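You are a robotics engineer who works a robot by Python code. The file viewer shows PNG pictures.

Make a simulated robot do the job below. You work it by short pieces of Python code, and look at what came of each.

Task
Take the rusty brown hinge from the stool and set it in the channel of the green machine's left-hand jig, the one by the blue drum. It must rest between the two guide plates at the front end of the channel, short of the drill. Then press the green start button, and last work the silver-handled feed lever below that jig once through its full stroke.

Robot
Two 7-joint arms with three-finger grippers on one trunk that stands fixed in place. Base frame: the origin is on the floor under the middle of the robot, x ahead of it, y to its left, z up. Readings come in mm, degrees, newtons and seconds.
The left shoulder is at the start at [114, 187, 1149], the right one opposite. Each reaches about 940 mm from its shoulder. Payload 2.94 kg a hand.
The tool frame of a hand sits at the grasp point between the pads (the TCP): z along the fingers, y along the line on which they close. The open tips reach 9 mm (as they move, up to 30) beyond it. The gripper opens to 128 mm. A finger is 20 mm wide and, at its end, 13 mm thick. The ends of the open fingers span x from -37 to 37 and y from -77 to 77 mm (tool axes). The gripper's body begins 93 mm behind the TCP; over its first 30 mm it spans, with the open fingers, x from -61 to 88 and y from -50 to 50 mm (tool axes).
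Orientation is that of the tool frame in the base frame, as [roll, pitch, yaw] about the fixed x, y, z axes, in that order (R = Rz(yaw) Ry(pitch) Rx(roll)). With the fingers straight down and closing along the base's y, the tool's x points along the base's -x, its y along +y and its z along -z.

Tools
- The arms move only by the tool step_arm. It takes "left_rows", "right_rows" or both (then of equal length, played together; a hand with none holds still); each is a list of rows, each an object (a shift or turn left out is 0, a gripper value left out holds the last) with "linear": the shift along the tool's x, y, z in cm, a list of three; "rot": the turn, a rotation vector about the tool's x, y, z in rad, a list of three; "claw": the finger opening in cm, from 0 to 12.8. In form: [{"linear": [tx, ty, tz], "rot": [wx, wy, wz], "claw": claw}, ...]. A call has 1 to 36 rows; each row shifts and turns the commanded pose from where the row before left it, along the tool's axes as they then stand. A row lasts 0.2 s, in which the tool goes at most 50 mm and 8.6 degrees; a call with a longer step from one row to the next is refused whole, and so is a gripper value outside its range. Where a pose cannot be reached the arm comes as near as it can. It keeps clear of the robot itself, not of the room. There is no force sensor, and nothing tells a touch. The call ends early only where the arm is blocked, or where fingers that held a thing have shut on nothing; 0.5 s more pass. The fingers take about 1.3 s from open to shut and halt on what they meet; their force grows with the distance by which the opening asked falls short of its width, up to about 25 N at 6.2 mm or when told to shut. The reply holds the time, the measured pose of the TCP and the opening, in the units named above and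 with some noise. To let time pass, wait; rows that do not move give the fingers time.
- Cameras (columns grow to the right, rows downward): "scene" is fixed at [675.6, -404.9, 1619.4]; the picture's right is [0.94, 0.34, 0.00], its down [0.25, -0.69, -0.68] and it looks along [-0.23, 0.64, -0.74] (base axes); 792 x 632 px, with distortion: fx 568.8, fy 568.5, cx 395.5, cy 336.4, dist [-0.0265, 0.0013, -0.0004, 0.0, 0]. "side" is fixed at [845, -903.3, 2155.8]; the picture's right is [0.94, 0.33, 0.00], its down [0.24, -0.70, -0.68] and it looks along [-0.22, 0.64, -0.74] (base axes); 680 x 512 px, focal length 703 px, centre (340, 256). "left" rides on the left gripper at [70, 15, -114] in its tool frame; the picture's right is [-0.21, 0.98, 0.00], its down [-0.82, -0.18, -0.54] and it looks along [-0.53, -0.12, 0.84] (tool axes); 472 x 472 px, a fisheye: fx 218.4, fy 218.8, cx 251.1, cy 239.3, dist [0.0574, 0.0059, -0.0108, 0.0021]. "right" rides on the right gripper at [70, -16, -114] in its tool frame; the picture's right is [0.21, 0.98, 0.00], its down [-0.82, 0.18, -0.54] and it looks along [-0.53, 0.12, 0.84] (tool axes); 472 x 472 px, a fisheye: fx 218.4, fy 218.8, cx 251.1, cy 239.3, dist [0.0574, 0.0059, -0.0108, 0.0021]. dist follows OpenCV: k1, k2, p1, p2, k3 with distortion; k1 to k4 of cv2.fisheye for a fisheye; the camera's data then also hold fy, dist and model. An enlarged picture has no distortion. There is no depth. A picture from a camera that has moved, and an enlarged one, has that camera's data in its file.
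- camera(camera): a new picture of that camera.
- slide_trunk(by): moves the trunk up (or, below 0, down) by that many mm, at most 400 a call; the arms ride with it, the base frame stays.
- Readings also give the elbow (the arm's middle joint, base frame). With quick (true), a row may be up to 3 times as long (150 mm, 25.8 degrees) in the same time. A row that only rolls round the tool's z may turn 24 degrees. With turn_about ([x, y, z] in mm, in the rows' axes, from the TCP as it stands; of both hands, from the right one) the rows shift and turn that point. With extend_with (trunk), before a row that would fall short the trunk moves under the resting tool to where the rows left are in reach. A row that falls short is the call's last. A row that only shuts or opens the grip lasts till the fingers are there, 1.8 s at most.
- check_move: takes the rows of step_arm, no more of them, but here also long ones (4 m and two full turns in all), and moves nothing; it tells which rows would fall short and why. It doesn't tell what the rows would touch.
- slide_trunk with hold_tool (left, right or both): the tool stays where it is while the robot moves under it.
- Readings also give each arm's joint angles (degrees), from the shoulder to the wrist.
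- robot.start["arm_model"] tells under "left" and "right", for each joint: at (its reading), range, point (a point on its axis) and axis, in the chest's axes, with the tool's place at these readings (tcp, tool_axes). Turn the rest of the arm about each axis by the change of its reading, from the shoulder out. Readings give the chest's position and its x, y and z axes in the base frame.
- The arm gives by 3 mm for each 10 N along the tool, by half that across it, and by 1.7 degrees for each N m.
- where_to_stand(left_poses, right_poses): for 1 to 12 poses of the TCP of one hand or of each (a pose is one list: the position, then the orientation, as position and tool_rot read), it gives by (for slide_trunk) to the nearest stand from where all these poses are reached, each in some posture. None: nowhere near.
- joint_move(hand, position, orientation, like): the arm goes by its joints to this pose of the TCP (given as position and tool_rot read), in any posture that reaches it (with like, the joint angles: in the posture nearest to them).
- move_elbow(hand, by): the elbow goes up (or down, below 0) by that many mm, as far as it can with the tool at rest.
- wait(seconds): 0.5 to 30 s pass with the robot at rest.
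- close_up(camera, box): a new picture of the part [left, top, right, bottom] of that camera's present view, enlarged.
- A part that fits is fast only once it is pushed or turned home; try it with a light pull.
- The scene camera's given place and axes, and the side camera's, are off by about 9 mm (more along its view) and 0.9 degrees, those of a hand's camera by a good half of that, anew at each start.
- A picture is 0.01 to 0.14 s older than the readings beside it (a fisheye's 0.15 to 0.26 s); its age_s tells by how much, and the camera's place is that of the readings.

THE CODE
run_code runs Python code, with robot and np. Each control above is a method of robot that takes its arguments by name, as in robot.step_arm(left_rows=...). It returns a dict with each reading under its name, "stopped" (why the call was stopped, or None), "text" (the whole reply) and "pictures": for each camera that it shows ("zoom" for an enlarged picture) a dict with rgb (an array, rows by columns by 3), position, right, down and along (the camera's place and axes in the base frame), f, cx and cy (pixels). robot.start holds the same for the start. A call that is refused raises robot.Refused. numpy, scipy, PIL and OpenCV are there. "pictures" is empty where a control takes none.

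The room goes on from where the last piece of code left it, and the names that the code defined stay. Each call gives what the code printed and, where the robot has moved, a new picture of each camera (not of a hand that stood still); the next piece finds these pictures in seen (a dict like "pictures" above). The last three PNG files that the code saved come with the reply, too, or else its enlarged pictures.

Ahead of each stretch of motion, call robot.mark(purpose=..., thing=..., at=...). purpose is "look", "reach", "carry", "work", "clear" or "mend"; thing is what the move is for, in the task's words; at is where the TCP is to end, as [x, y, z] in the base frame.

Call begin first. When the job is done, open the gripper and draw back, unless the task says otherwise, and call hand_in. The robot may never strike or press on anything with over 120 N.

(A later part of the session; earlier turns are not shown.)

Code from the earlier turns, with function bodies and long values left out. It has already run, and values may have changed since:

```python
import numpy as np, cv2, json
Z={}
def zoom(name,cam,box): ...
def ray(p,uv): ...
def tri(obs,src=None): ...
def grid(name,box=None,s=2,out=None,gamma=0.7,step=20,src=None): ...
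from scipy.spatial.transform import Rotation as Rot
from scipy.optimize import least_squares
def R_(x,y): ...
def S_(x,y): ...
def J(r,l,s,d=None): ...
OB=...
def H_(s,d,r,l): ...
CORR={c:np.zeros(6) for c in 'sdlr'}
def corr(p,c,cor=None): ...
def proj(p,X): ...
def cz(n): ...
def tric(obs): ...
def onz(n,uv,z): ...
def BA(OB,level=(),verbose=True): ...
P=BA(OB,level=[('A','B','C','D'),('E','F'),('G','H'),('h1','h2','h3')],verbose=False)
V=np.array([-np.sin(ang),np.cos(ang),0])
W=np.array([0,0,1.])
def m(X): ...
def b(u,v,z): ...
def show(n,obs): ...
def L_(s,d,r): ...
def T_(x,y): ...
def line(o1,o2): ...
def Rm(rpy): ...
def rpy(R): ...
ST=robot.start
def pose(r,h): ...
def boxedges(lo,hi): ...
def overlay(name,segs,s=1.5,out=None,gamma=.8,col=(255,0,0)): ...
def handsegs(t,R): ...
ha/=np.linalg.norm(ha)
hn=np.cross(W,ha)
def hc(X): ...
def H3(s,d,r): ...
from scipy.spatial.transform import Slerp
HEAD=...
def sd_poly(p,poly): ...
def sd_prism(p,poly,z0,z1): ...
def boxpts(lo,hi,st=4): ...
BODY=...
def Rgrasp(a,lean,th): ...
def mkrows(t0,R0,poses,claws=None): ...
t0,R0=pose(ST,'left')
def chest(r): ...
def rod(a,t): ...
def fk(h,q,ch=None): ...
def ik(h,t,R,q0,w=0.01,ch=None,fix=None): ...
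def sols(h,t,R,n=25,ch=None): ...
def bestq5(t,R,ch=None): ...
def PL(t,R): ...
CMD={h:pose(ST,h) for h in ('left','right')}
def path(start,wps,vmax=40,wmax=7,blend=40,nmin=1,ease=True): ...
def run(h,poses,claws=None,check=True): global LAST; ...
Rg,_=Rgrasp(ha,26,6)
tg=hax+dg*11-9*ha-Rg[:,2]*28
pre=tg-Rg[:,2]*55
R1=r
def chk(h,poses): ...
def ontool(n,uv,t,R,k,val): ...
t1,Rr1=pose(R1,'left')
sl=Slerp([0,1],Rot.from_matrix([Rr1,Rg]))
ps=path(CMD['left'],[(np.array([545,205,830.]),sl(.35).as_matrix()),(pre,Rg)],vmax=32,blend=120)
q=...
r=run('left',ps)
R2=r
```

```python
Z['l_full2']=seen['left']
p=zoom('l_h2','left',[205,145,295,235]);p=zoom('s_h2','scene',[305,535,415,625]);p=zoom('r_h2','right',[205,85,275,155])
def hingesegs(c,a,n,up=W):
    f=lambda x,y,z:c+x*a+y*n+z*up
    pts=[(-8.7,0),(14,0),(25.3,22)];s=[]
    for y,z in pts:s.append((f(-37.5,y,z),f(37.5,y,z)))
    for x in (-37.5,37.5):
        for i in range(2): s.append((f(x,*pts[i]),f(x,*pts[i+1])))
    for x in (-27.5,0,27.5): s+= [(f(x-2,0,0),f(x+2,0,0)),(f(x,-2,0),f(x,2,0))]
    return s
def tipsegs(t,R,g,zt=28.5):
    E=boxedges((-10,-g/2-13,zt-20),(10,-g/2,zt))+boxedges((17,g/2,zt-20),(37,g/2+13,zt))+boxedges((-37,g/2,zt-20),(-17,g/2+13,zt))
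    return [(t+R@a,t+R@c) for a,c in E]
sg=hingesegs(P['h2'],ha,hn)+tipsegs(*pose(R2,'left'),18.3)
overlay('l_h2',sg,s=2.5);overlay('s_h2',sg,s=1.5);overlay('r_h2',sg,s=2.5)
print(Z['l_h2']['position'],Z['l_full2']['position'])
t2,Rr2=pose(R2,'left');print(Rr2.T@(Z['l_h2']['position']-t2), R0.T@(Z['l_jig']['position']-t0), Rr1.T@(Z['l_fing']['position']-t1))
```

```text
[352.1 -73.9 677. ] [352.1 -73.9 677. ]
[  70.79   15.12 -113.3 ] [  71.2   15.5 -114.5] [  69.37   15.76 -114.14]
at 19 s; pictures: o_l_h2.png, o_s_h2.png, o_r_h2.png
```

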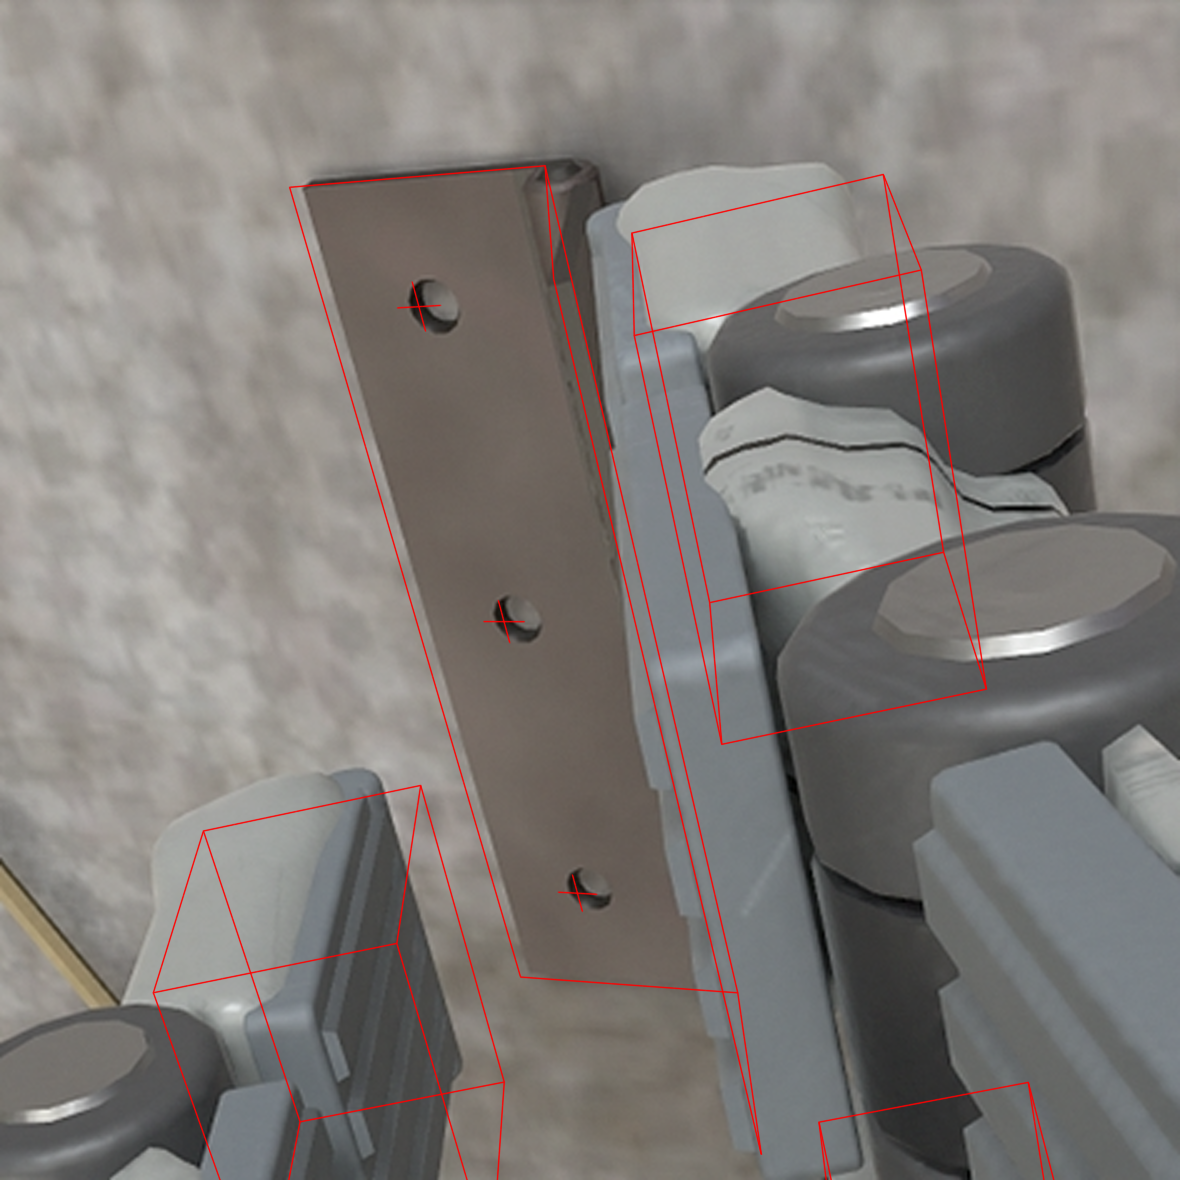

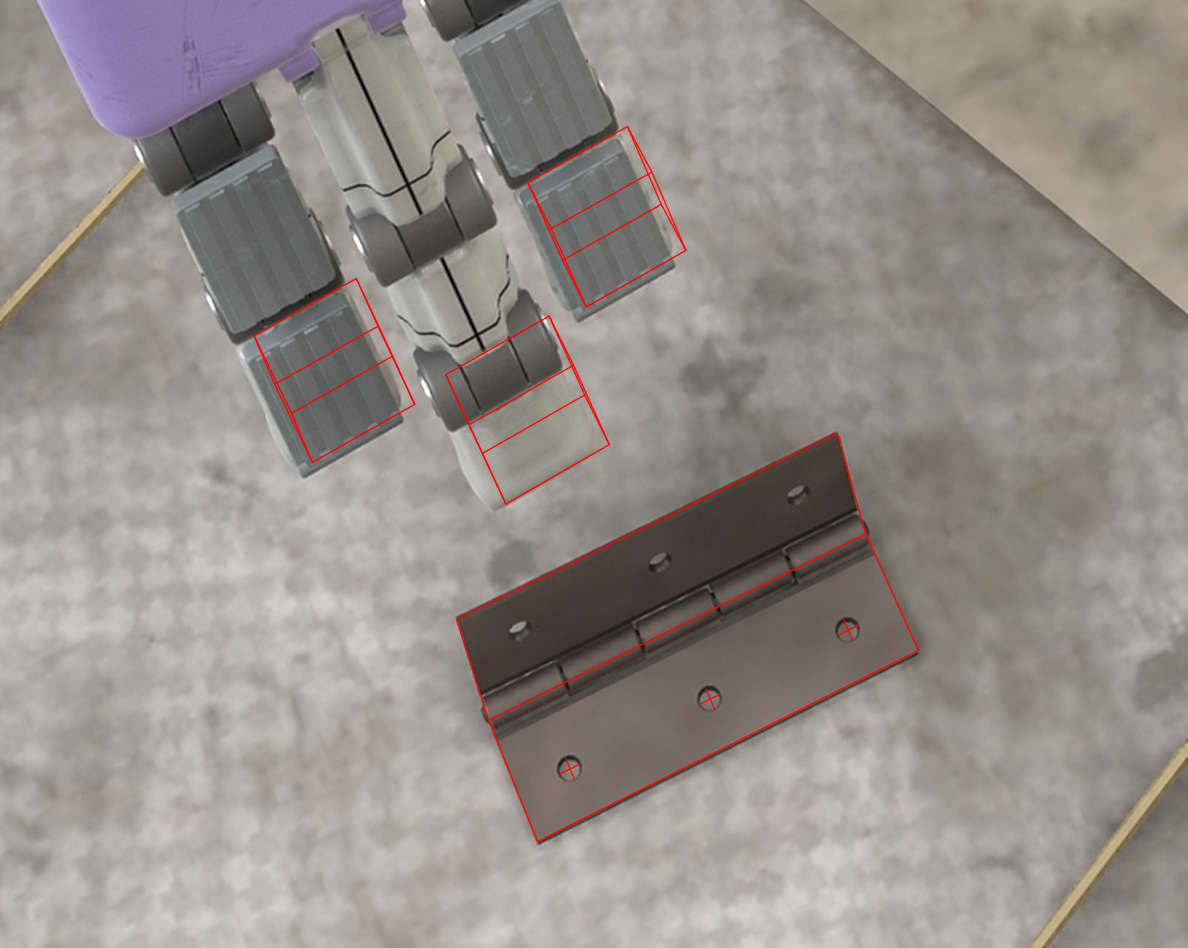

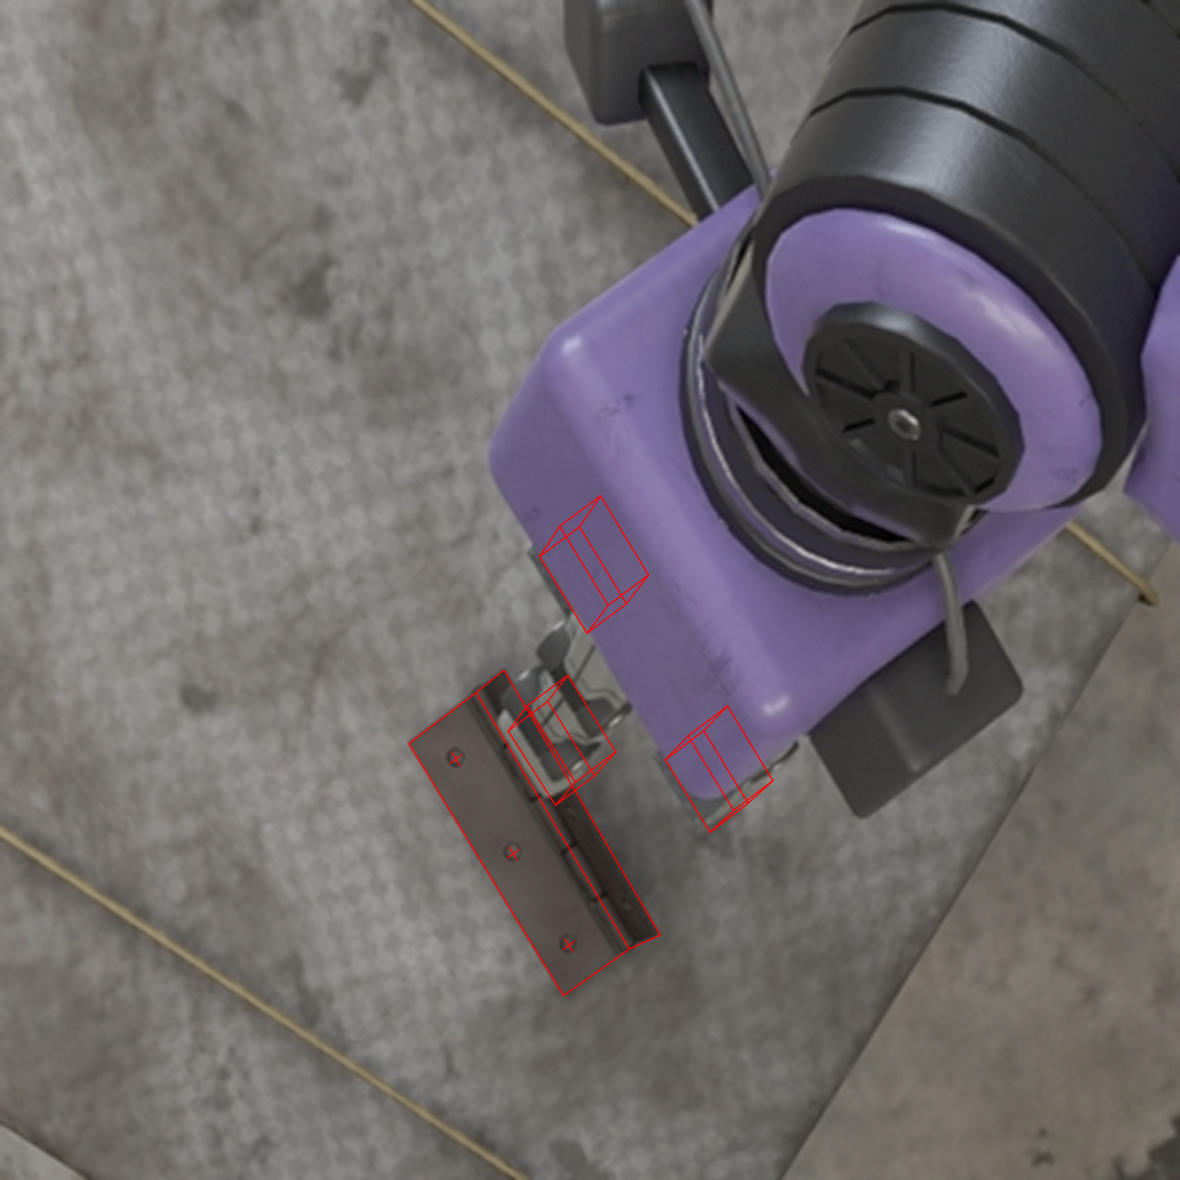

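```python
def F_(x,y,s):return (x/s-.5,y/s-.5)
# tool pose from the camera's data
Ms=[];Ts=[]
for n,rr in [('l_jig',ST),('l_fing',R1),('l_h2',R2)]:
    t,R=pose(rr,'left');p=Z[n];M=np.array([p['right'],p['down'],p['along']]).T;Ms.append(R.T@M);Ts.append(R.T@(p['position']-t))
MC=Rot.from_matrix(Ms).mean().as_matrix();TC=np.array([70.3,15.3,-114.0]);print(MC.T,[np.degrees(Rot.from_matrix(MC.T@x).as_rotvec()) for x in Ms])
def toolfrom(n):
    p=Z[n];M=np.array([p['right'],p['down'],p['along']]).T;R=Rot.from_matrix(M@MC.T).as_matrix();return p['position']-R@TC,R
KN=[]  # (image, uv, pose image, tool point, sigma mm)
g=9.15;zt=28.5
KN+=[('l_h2',F_(586,211,2.5),'l_h2',(37,g,zt),.4),('l_h2',F_(379,765,2.5),'l_h2',(10,-g,zt),.4),('l_h2',F_(464,1070,2.5),'l_h2',(-10,-g,zt),.4)]
KN+=[('s_h2',F_(*uv,1.5),'l_h2',(x,g,zt),.8) for uv,x in [((303,478),37),((404,420),17),((578,322),-17),((676,266),-37)]]
KN+=[('s_fing',uv,'l_fing',(x,g,zt),.8) for uv,x in [((390,535),-17),((452,538),-37),((228,527),37),((292,530),17)]]
KN+=[('s_hand2',uv,'l_jig',(x,64,9),1.) for uv,x in [((418,450),-17),((459,455),-37)]]
KN+=[('l_full',F_(857,372,2.5),'l_jig',(37,64,9),1.),('l_full',F_(862,568,2.5),'l_jig',(-17,64,9),1.)]
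for k,uv in [('h1',(434,306)),('h2',(518,618)),('h3',(590,888)),('hf1',(303,187)),('hf2',(533,973))]: OB[k]['l_h2']=F_(*uv,2.5)
OB['hu1']['l_h2']=F_(562,284,2.5)
def BA(OB,level=(),verbose=True):
    names=list(OB);X0=np.array([tric(OB[n])[0] for n in names])
    kn=[(im,np.array(uv),toolfrom(pi)[0]+toolfrom(pi)[1]@np.array(x),sg) for im,uv,pi,x,sg in KN]
    def unpack(v): return {c:v[6*i:6*i+6] for i,c in enumerate('sdlr')},v[24:].reshape(-1,3)
    def res(v):
        cor,X=unpack(v);r=[];cc={}
        def g(im):
            if im not in cc: cc[im]=corr(Z[im],im[0],cor)
            return cc[im]
        for im,uv,x,sg in kn:
            p=g(im);r+=list((proj(p,x)-uv)/(sg*p['f']/np.linalg.norm(x-p['position'])))
        for n,x in zip(names,X):
            for im,uv in OB[n].items():
                p=g(im);sg=np.hypot(1.0,0.3*p['f']/np.linalg.norm(x-p['position']))
                r+=list((proj(p,x)-uv)/sg)
        for c in 'sdlr':
            k=1 if c in 'sd' else .55
            r+=list(cor[c][:3]/(k*np.array([5,5,8])))+list(cor[c][3:]/(k*np.radians(.55)))
        for gg in level:
            zs=np.array([X[names.index(n)][2] for n in gg]); r+=list((zs-zs.mean())/.4)
        return np.array(r)
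    v0=np.concatenate([np.concatenate([CORR[c] for c in 'sdlr']),X0.ravel()])
    s=least_squares(res,v0,x_scale='jac',loss='soft_l1',f_scale=2)
    cor,X=unpack(s.x)
    for c in cor: CORR[c]=cor[c].copy()
    cov=np.linalg.inv(s.jac.T@s.jac);sd=np.sqrt(np.diag(cov))[24:].reshape(-1,3)
    if verbose:
        print('cost',s.cost,len(s.fun),s.fun[:2*len(kn)])
        for c in cor: print(c,cor[c][:3],np.degrees(cor[c][3:]))
        for n,x,e in zip(names,X,sd): print(n,x,e,tric(OB[n])[1])
    return dict(zip(names,X))
LV=[('A','B','C','D'),('E','F'),('G','H'),('h1','h2','h3')]
P=BA(OB,LV)
print(toolfrom('l_h2')[0],t2,CMD['left'][0],np.degrees(Rot.from_matrix(Rg.T@toolfrom('l_h2')[1]).as_rotvec()))
```

```text
[[-0.21  0.98  0.  ]
 [-0.82 -0.18 -0.54]
 [-0.53 -0.12  0.84]] [array([-0.02, -0.04, -0.07]), array([-0.01,  0.13,  0.04]), array([ 0.03, -0.09,  0.02])]
cost 35.55128891026392 245 [-0.36 -0.51 -0.18 -0.14  0.13 -1.17  0.05 -0.26  0.38 -0.31 -0.16 -0.23  0.27 -0.4   1.57 -0.01  0.89 -0.03  1.95  0.05  0.    0.01 -1.08 -0.81 -2.14 -0.05
 -0.28  0.61  0.11  1.18]
s [ 0.1  -5.13  2.94] [ 0.18 -0.17  0.39]
d [ 1.52 -1.24 -1.98] [ 0.24 -0.05 -0.57]
l [2.37 3.25 1.47] [-0.15 -0.13  0.38]
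r [ 0.24 -3.13  2.11] [0.19 0.31 0.04]
A [689.26 259.67 806.48] [0.53 0.69 0.84] [0.3, 0.1, 0.4, 0.2]
B [637.95 296.39 806.32] [0.56 0.64 0.86] [0.3, 0.2, 1.0, 1.1]
C [698.21 321.52 806.48] [0.61 0.74 0.87] [0.2, 0.0, 0.1, 0.2]
D [702.84 329.14 806.34] [0.63 0.77 0.88] [0.3, 0.6, 0.2, 0.3]
E [725.08 214.59 798.98] [0.52 0.72 0.85] [0.7, 0.1, 0.3, 0.6]
F [633.96 274.07 798.92] [0.53 0.61 0.83] [0.2, 0.1, 0.3, 0.3]
G [746.11 253.45 804.71] [0.57 0.8  0.95] [0.6, 0.5, 0.3, 0.8]
H [802.34 216.36 804.67] [0.57 0.87 0.97] [0.3, 0.4, 0.6, 0.6]
I [766.15 356.84 801.06] [0.78 0.96 1.23] [0.2, 0.1, 0.2]
J [790.36 340.59 801.11] [0.78 0.98 1.23] [0.2, 0.2, 0.1]
K [809.05 332.13 807.19] [0.78 1.01 1.23] [0.3, 0.2, 0.2]
N [724.96 394.2  814.66] [0.8  0.93 1.21] [0.4, 0.2, 0.3]
pivot [649.71 289.28 684.71] [0.67 0.76 1.2 ] [1.1, 0.6, 0.3, 0.7]
h1 [ 485.29 -101.32  497.35] [0.38 0.28 0.61] [0.1, 0.1, 0.1, 0.1, 0.0]
h2 [504.79 -81.88 497.43] [0.39 0.28 0.61] [0.2, 0.1, 0.2, 0.2, 0.2]
h3 [524.31 -62.36 497.34] [0.41 0.29 0.61] [0.2, 0.1, 0.2, 0.0, 0.1]
hf1 [ 484.5  -114.61  497.16] [0.39 0.29 0.65] [0.2, 0.2, 0.4, 0.2, 0.3]
hf2 [537.85 -61.44 496.96] [0.42 0.3  0.66] [0.4, 0.4, 1.0, 0.5, 0.0]
hu1 [460.56 -90.63 520.43] [0.37 0.28 0.64] [0.1, 0.1, 0.1, 0.5, 0.2]
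hu2 [513.67 -37.04 518.58] [0.44 0.51 1.31] [0.1, 0.2, 0.3]
lab_tr [ 739.95  461.9  1068.41] [0.72 0.92 0.82] [0.2, 0.2, 0.3]
lab_br [ 740.    461.47 1039.43] [0.72 0.94 0.86] [0.2, 0.1, 0.1]
lev_end [712.28  76.71 685.53] [0.6  0.88 1.52] [1.1, 1.5, 0.9]
[452.31 -59.14 588.05] [452.2 -58.3 588.6] [452.61 -57.61 586.21] [-0.05  0.31  0.18]
at 19 s; pictures: none, as the robot has not moved
```

```python
O=np.array([P['G'][0],P['G'][1],0])
ha=(P['h3']-P['h1']);ha[2]=0;ha/=np.linalg.norm(ha);hn=np.cross(W,ha)
p=zoom('l_h3','left',[222,148,262,188]);grid('l_h3',s=2.5,gamma=.6)
p=zoom('s_h3','scene',[344,585,374,615]);grid('s_h3',s=1.5,gamma=.6,step=40)
```

```text
at 19 s; pictures: g_l_h3.png, s_h3.png, g_s_h3.png
```

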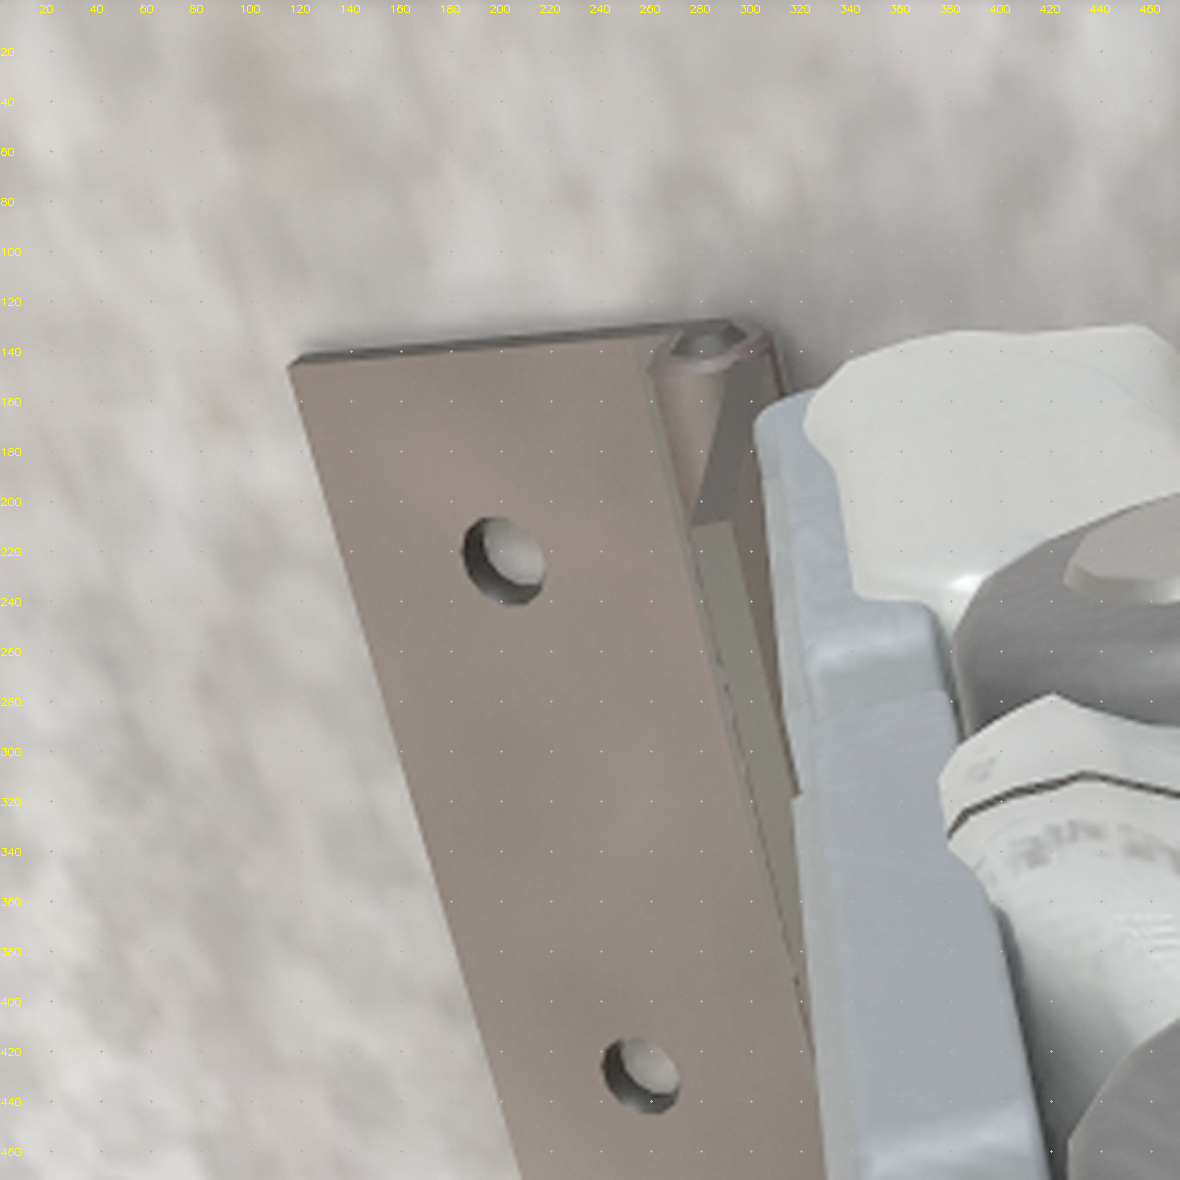

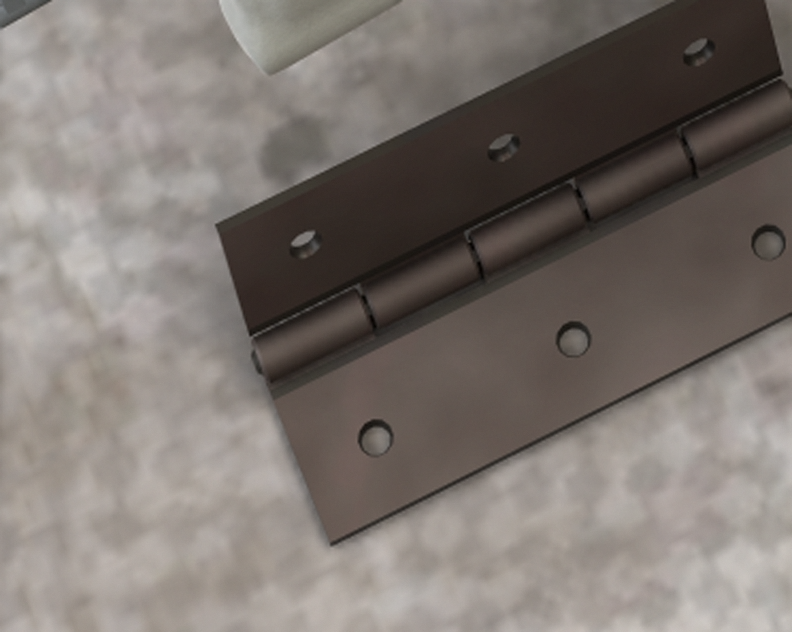

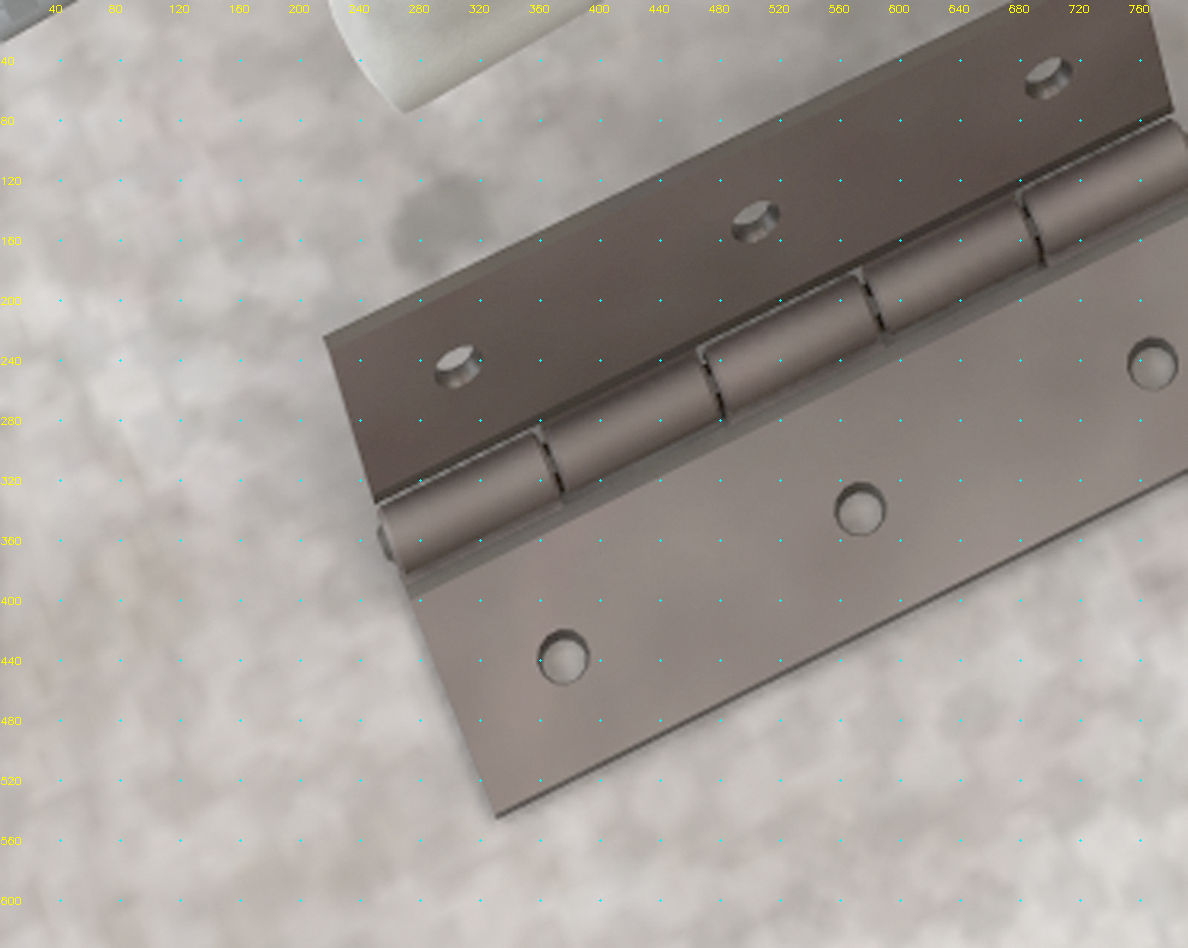

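```python
RH=np.array([ha,hn,W]).T
for nm,uv in [('flat top out',(289,369)),('flat bot out',(302,354)),('flat bot in',(730,319)),('flat top in',(632,339)),('top inner',(692,525)),('top outer',(730,521)),('base inner',(729,368)),('base outer',(762,358)),('kn right',(772,338)),('kn left',(652,362)),('pin',(710,345))]:
    print(nm,ontool('l_h3',F_(*uv,2.5),P['h2'],RH,0,-37.5))
for a,c in [((730,521),(324,338)),((692,525),(329,352)),((729,368),(374,500))]:
    X,e=tric({'l_h3':F_(*a,2.5),'s_h3':F_(*c,1.5)});print(hc(X),e)
for o in [H3((248,307),(211,247),(227.5,196.5)),H3((364,250),(311,206),(261.5,254.5)),H3((479,193),(410,163),(294.5,310))]:
    X,e=tric(o);print(hc(X),e)
for k in ['hf1','hf2','hu1','hu2']: print(k,hc(P[k]))
```

```text
flat top out [-37.5   -8.61   0.3 ]
flat bot out [-37.5   -8.97  -1.62]
flat bot in [-37.5   14.46  -1.36]
flat top in [-37.5   10.09   0.17]
top inner [-37.5   24.01  22.73]
top outer [-37.5   25.7   22.55]
base inner [-37.5   17.36   4.92]
base outer [-37.5   18.59   4.  ]
kn right [-37.5   17.97   1.57]
kn left [-37.5   12.7    3.37]
pin [-37.5   14.93   1.8 ]
[-37.42  25.46  22.17] [0.1, 0.1]
[-37.54  24.02  22.75] [0.0, 0.0]
[-37.49  17.21   4.68] [0.1, 0.1]
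[-27.56  20.97  14.83] [0.2, 0.1, 0.2]
[-0.01 20.88 14.69] [0.0, 0.1, 0.0]
[27.56 20.92 15.2 ] [0.1, 0.1, 0.1]
hf1 [-37.48  -8.82  -0.27]
hf2 [37.84 -8.89 -0.46]
hu1 [-37.47  25.06  23.01]
hu2 [37.97 25.46 21.15]
at 19 s; pictures: none, as the robot has not moved
```

```python
X=show('post_foot',{'s_head':(419,509),'r_head3':T_(47,507)})
for zt_ in (964,968):
    print(zt_,[m(onz('l_head2',T_(*q),zt_))[:2].round() for q in [(0,556),(240,298),(290,252),(350,226),(420,221),(490,235),(600,277),(840,368)]])
    print(zt_,[m(onz('s_head',q,zt_))[:2].round() for q in [(420,618),(205,358),(190,335),(189,315),(200,298)]])
DR=show('drill',J((555,930),(580,835),(745,418),(381,203)))
for k in 'ABEFGHIJ':print(k,m(P[k]))
def handpose(axc,a,lean,th,off=11,s0=5.5,dy=0,zt=29):
    # axc: centre of hinge pin; hand for a leaf leaning by 'lean'
    R,d=Rgrasp(a,lean,th)
    tip=axc+d*(s0+37*np.sin(np.radians(th)))+R[:,1]*(2.1+dy)-a*off
    return tip-R[:,2]*zt,R
for th in (8,10,12,14):
    print(th,[[round(sd_prism(m(t+BODY@R.T),HEAD,949,1103).min(),1) for t,R in [handpose(b(-28,vc,802.5),V,lean,th) for lean in (25,30,35,38,42)]] for vc in (10,18)])
```

```text
post_foot [863.4  199.61 967.97] [127.69  18.73 967.97] [0.5, 0.5]
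964 [array([ 91., -22.]), array([-44.,  14.]), array([-65.,  22.]), array([-80.,  34.]), array([-88.,  52.]), array([-91.,  72.]), array([-87., 108.]), array([-80., 192.])]
964 [array([177., -48.]), array([-51.,  20.]), array([-74.,  29.]), array([-89.,  45.]), array([-96.,  66.])]
968 [array([ 86., -22.]), array([-47.,  13.]), array([-69.,  21.]), array([-83.,  33.]), array([-91.,  50.]), array([-94.,  70.]), array([-90., 106.]), array([-83., 189.])]
968 [array([177., -51.]), array([-49.,  16.]), array([-72.,  25.]), array([-86.,  41.]), array([-94.,  62.])]
drill [771.49 312.94 813.47] [-11.12  63.72 813.47] [0.4, 1.0, 1.2, 0.2]
A [-51.07 -25.74 806.48]
B [-114.1   -22.89  806.32]
E [  3.52 -44.04 798.98]
F [-105.28  -43.78  798.92]
G [  0.     0.   804.71]
H [ 67.36  -0.48 804.67]
I [-39.51  97.63 801.06]
J [-10.35  97.19 801.11]
8 [[np.float64(-7.8), np.float64(-3.0), np.float64(2.2), np.float64(7.7), np.float64(15.1)], [np.float64(-13.0), np.float64(-8.9), np.float64(-2.1), np.float64(3.0), np.float64(11.2)]]
10 [[np.float64(-4.2), np.float64(-0.8), np.float64(4.9), np.float64(10.4), np.float64(17.8)], [np.float64(-10.4), np.float64(-5.6), np.float64(0.4), np.float64(5.6), np.float64(12.9)]]
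12 [[np.float64(-0.8), np.float64(3.8), np.float64(8.7), np.float64(13.9), np.float64(21.2)], [np.float64(-6.9), np.float64(-2.9), np.float64(2.6), np.float64(8.1), np.float64(15.6)]]
14 [[np.float64(1.4), np.float64(8.5), np.float64(13.2), np.float64(17.9), np.float64(25.0)], [np.float64(-3.7), np.float64(1.0), np.float64(6.7), np.float64(11.8), np.float64(19.1)]]
at 19 s; pictures: none, as the robot has not moved
```

```python
hax=P['h2']+15*hn+1.7*W
ta,Ra=toolfrom('l_h2');CMD['left']=((2*ta+t2)/3,Ra)
tg,Rg=handpose(hax,ha,20,12,off=12,s0=5.5,dy=-0.5)
print(tg,rpy(Rg))
_,d20=Rgrasp(ha,20,0)
ps=path(CMD['left'],[(tg+d20*24,Rg),(tg+d20*1.5,Rg)],vmax=11,wmax=3,blend=6)
cl=[None]*len(ps);cl[0]=13.5
robot.mark(purpose='reach',thing='rusty brown hinge',at=tg.tolist())
r=run('left',ps,cl);R3=r
p=zoom('l_h4','left',[195,115,325,285]);p=zoom('s_h4','scene',[325,555,405,625])
t3,Rr3=toolfrom('l_h4');print(hc(t3),hc(pose(r,'left')[0]),hc(tg),np.degrees(Rot.from_matrix(Rg.T@Rr3).as_rotvec()))
sg=tipsegs(t3,Rr3,r['left_finger_gap'])
overlay('l_h4',sg+hingesegs(P['h2'],ha,hn),s=2.5);overlay('s_h4',sg,s=1.5)
```

```text
[470.32 -72.89 537.63] [-159.59   11.27 -130.88]
rows 7 stopped None t 20.3 pos [471.5 -70.8 538.1] err [ 1.54  1.72 -0.94] [-0.28 -0.25 -0.3 ] gap 13.3
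q [80.6, 29.3, -92.7, 94.9, -157.3, 67.9, -27.6] elbow [387.3, 254.9, 898.6] chest [67.6, -0.7, 1134.7]
[-15.24  31.11  38.78] [-15.72  31.36  40.67] [-18.03  30.72  40.21] [-0.18 -0.16 -0.15]
at 20 s; pictures: scene, left, side, s_h4.png, o_l_h4.png, o_s_h4.png
```

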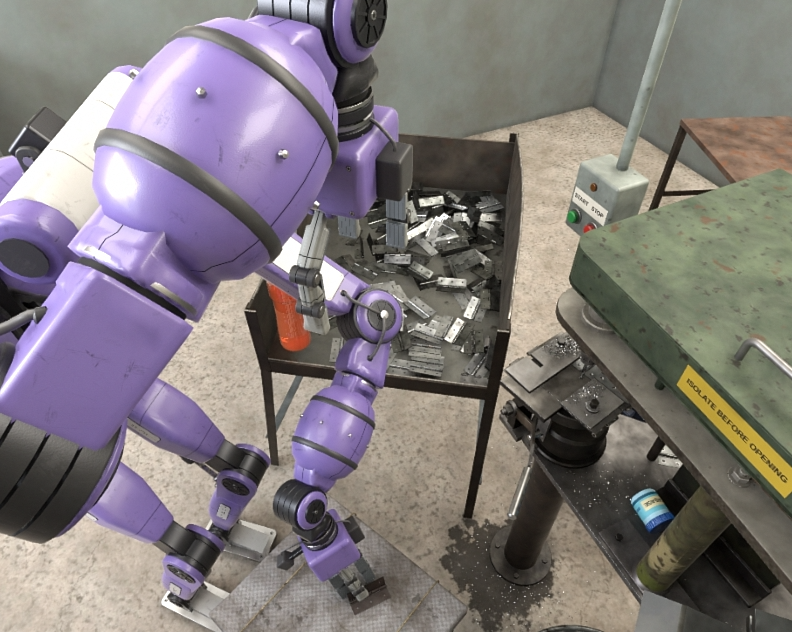

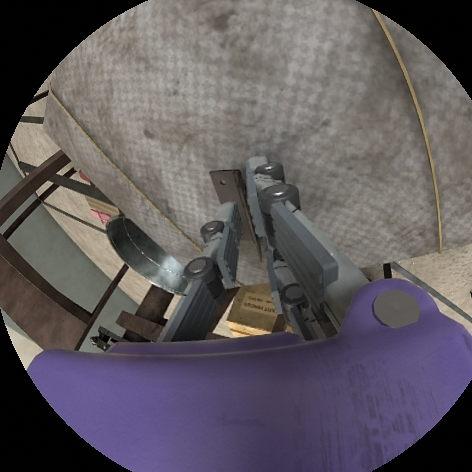

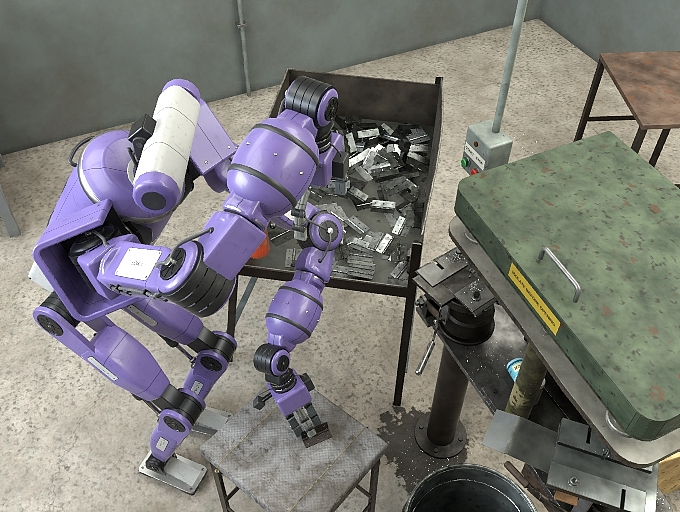

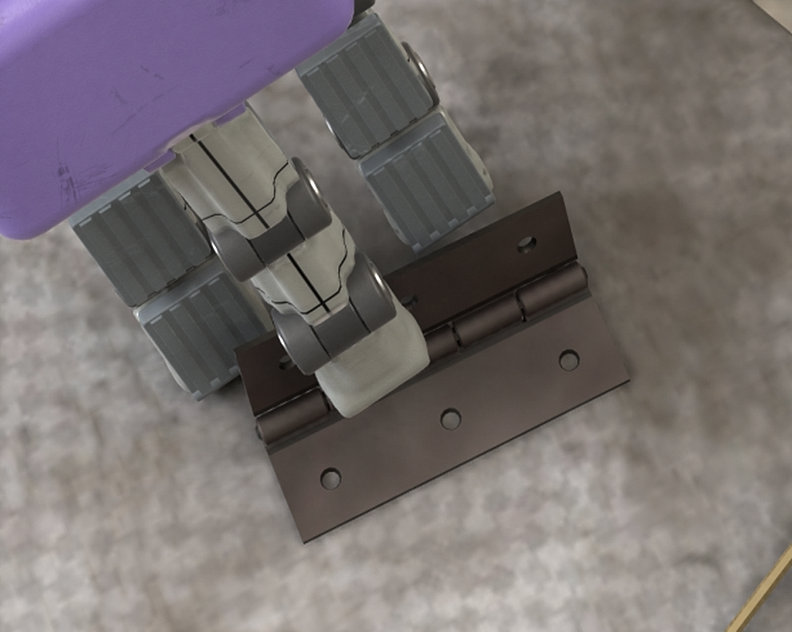

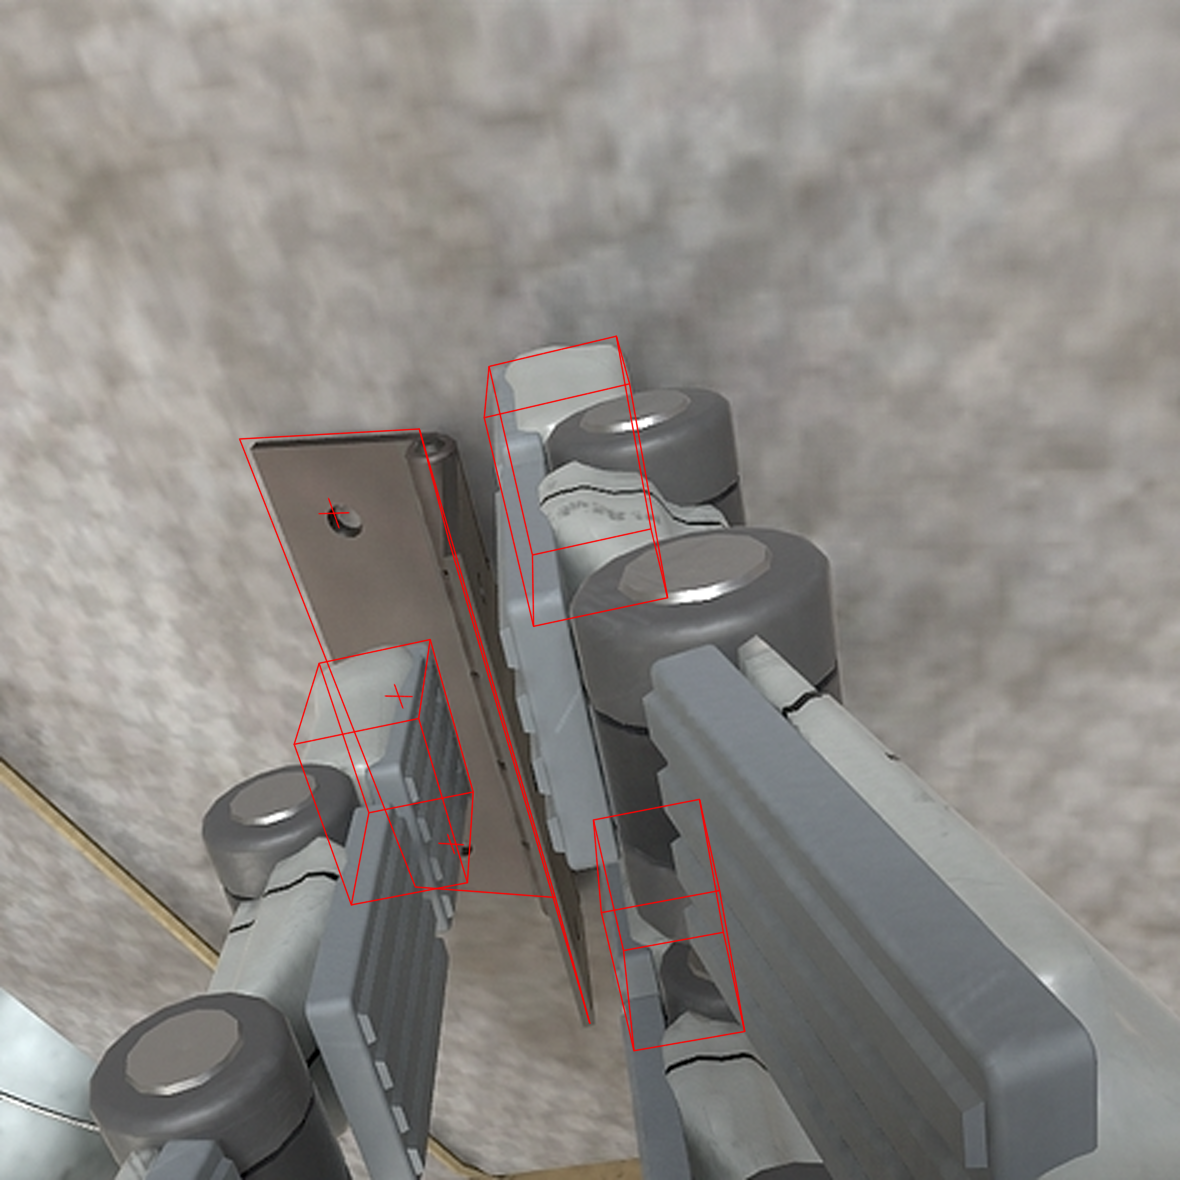

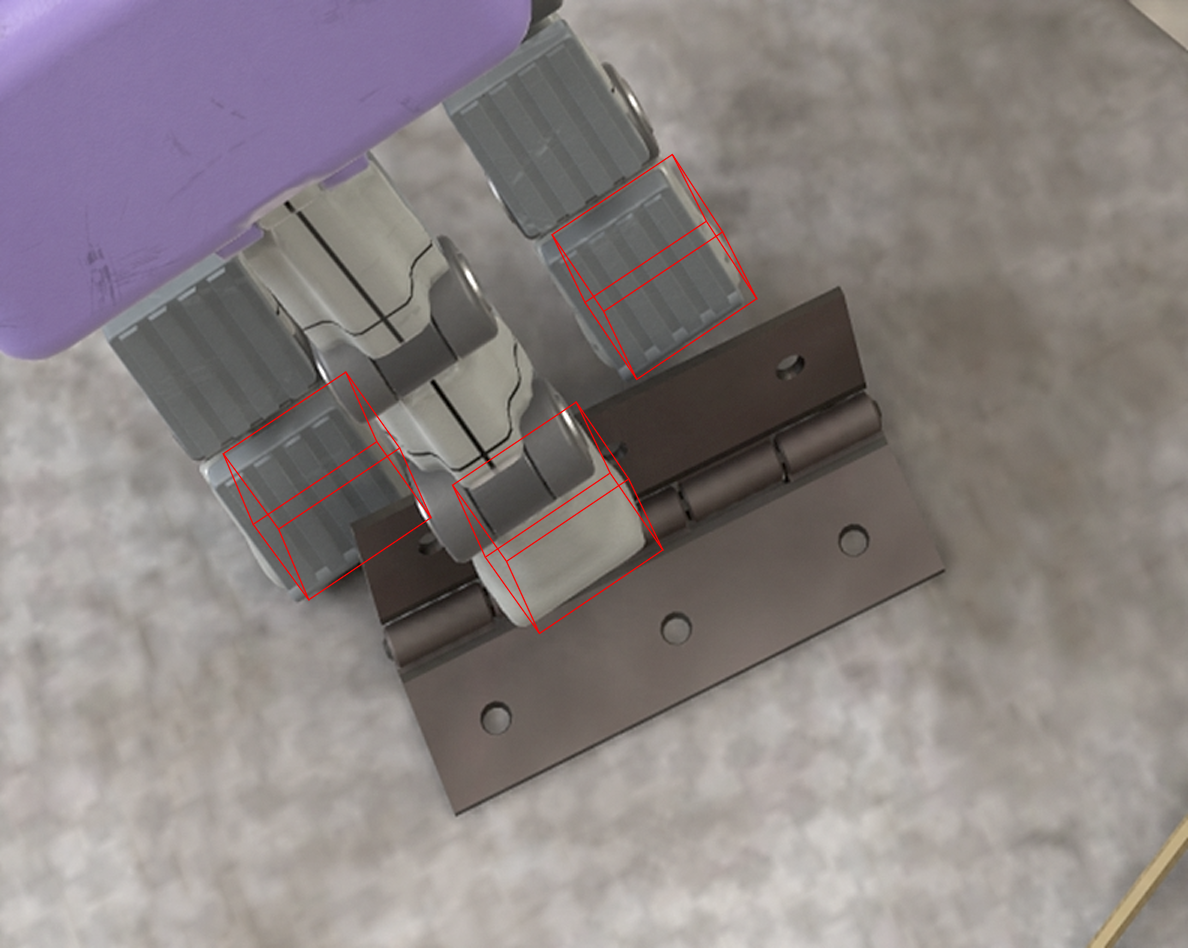

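```python
r=robot.step_arm(left_rows=[{'claw':0}]);LAST=r;print(r['text'])
p=zoom('l_h5','left',[195,135,325,285]);p=zoom('s_h5','scene',[325,555,405,625])
```

```text
time_s: 21.3
left_position: [471.4, -70.9, 538.2]
left_tool_rot: [-159.7, 11.5, -130.7]
left_finger_gap: 1.6
left_joint angles: [80.6, 29.3, -92.7, 94.9, -157.3, 67.9, -27.6]
left_elbow: [387.3, 254.9, 898.6]
right_position: [486.4, -20.3, 1254.6]
right_tool_rot: [180.0, 0.0, -180.0]
right_finger_gap: 128.1
right_joint angles: [148.2, 56.3, -64.1, 91.6, -57.9, 115.2, -101.1]
right_elbow: [404.0, -307.3, 1337.1]
left joints allow a turn about the tool's z of: [40.0, -210.0]
trunk travel left (down, up): [-340.0, 207.0]
chest position: [67.6, -0.8, 1134.8]
chest axes: [[0.8431, 0.0, -0.5378], [0.0, 1.0, 0.0], [0.5378, 0.0, 0.8431]]
at 21 s; pictures: scene, left, side, l_h5.png, s_h5.png
```

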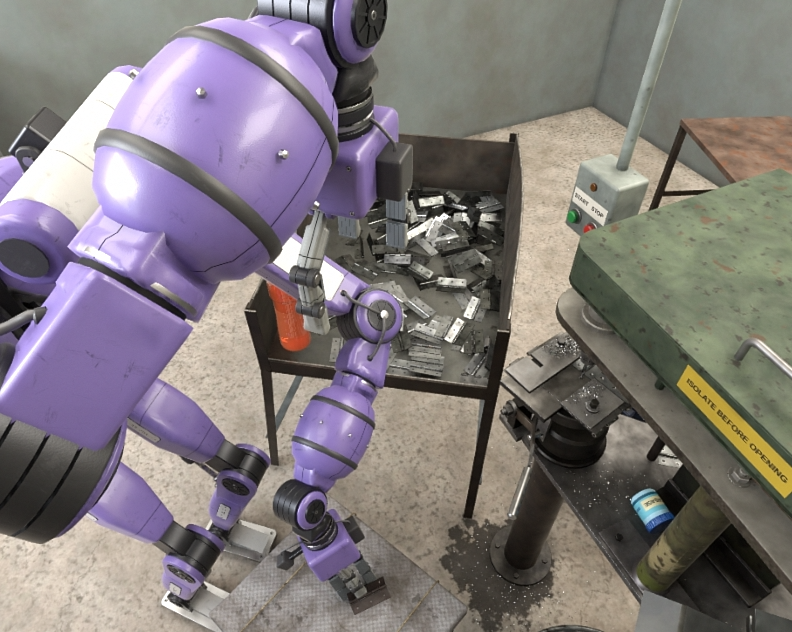

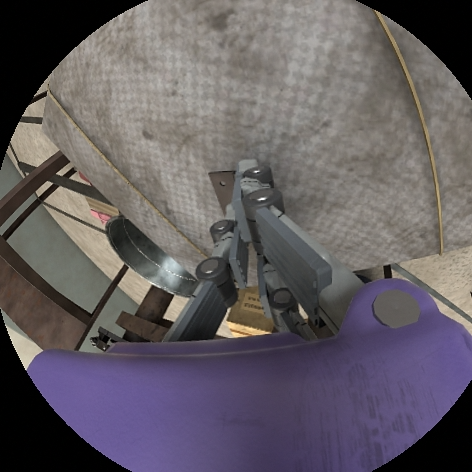

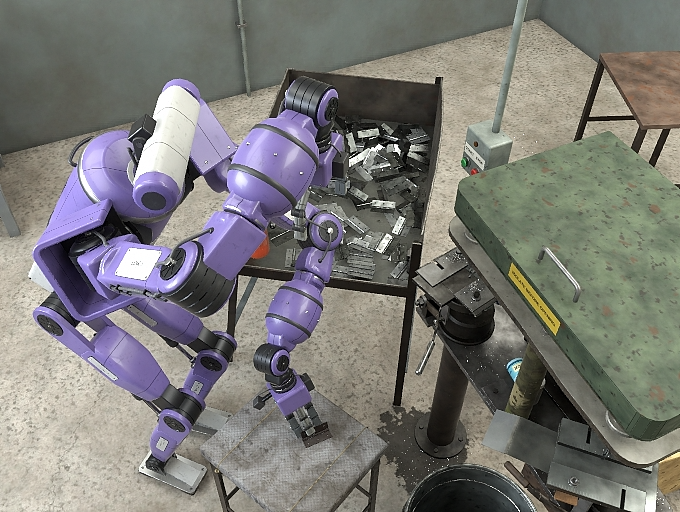

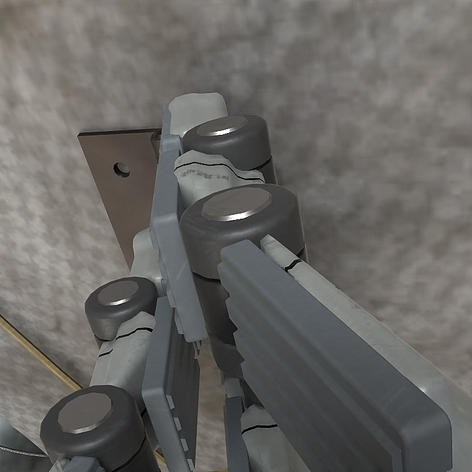

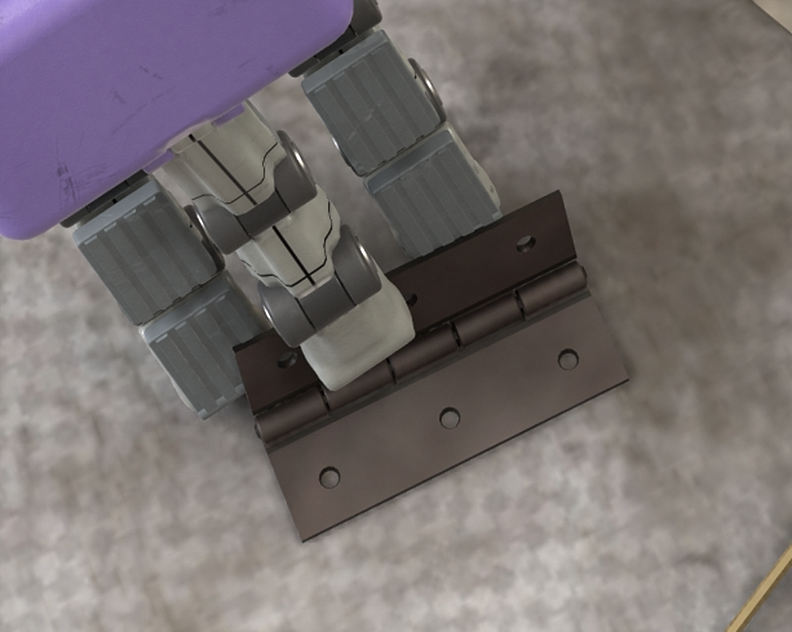

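```python
ZF=799.2
tp,Rp=handpose(b(-28,14,ZF+3.3+1),V,33,12,off=10.5,s0=5.5)
pre=tp-V*65+W*22
tc,Rc=CMD['left'];sl=Slerp([0,1],Rot.from_matrix([Rc,Rp]))
wps=[(tc+[2,3,70],Rc),(np.array([590,140,865.]),sl(.85).as_matrix()),(pre,Rp)]
ps=path(CMD['left'],wps,vmax=28,blend=60)
q=np.array(LAST['left_joint angles'])
for t,R in ps[::2]+[ps[-1]]:
    q,e=ik('left',t,R,q,0.02);print(t,m(t).round(),q.round(),round(e,1),fk('left',q)[2][[3,5]].round().ravel(),sd_prism(m(t+BODY@R.T),HEAD,949,1103).min().round())
robot.mark(purpose='carry',thing='rusty brown hinge',at=tp.tolist())
r=run('left',ps);R4=r
p=zoom('l_j6','left',[175,130,345,300]);p=zoom('s_j6','scene',[460,310,620,430]);p=zoom('r_j6','right',[285,175,375,265])
```

```text
[470.21 -72.14 547.95] [ -54. -423.  548.] [  81.   30.  -92.   97. -157.   69.  -27.] 0.0 [392. 258. 902. 379. -51. 767.] 457.0
[473.63 -66.37 590.62] [ -54. -417.  591.] [  84.   33.  -91.  104. -154.   73.  -27.] 0.0 [404. 272. 923. 382. -45. 809.] 441.0
[485.21 -45.99 635.26] [ -56. -393.  635.] [  86.   39.  -89.  111. -152.   76.  -27.] 0.0 [412. 299. 949. 390. -23. 852.] 403.0
[502.38 -15.53 675.  ] [ -58. -358.  675.] [  88.   46.  -86.  117. -150.   76.  -27.] 0.0 [414. 334. 978. 402.   8. 889.] 360.0
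[520.37  16.4  714.01] [ -60. -322.  714.] [  90.   53.  -84.  122. -147.   75.  -28.] 0.0 [ 410.  368. 1009.  414.   41.  925.] 317.0
[538.36  48.34 753.03] [ -63. -285.  753.] [  92.   60.  -81.  126. -144.   74.  -29.] 0.0 [ 400.  401. 1042.  427.   74.  962.] 274.0
[556.35  80.28 792.04] [ -65. -249.  792.] [  94.   67.  -79.  129. -139.   71.  -31.] 0.0 [ 384.  431. 1075.  439.  107.  997.] 232.0
[574.69 112.38 830.23] [ -67. -212.  830.] [  96.   74.  -76.  130. -135.   68.  -34.] 0.0 [ 364.  456. 1107.  452.  139. 1032.] 193.0
[598.65 147.1  854.94] [ -66. -170.  855.] [  97.   80.  -75.  128. -130.   64.  -38.] 0.0 [ 342.  477. 1131.  472.  174. 1054.] 154.0
[629.99 185.28 861.93] [ -60. -120.  862.] [  97.   84.  -74.  123. -127.   57.  -44.] 0.0 [ 325.  489. 1143.  500.  213. 1059.] 107.0
[659.49 218.67 859.66] [-54. -76. 860.] [  96.   85.  -75.  116. -124.   52.  -50.] 0.0 [ 317.  495. 1146.  527.  246. 1055.] 65.0
[665.39 225.35 859.21] [-52. -68. 859.] [  96.   85.  -75.  115. -123.   51.  -52.] 0.0 [ 316.  495. 1146.  532.  253. 1054.] 57.0
rows 22 stopped None t 26.1 pos [664.3 226.9 859.7] err [-1.09  1.55  0.49] [ 0.08 -0.41  0.04] gap 1.6
q [87.8, 84.1, -64.2, 115.1, -123.5, 54.6, -54.1] elbow [309.6, 499.6, 1122.2] chest [66.5, 0.2, 1134.6]
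at 26 s; pictures: scene, left, side, l_j6.png, s_j6.png, r_j6.png
```

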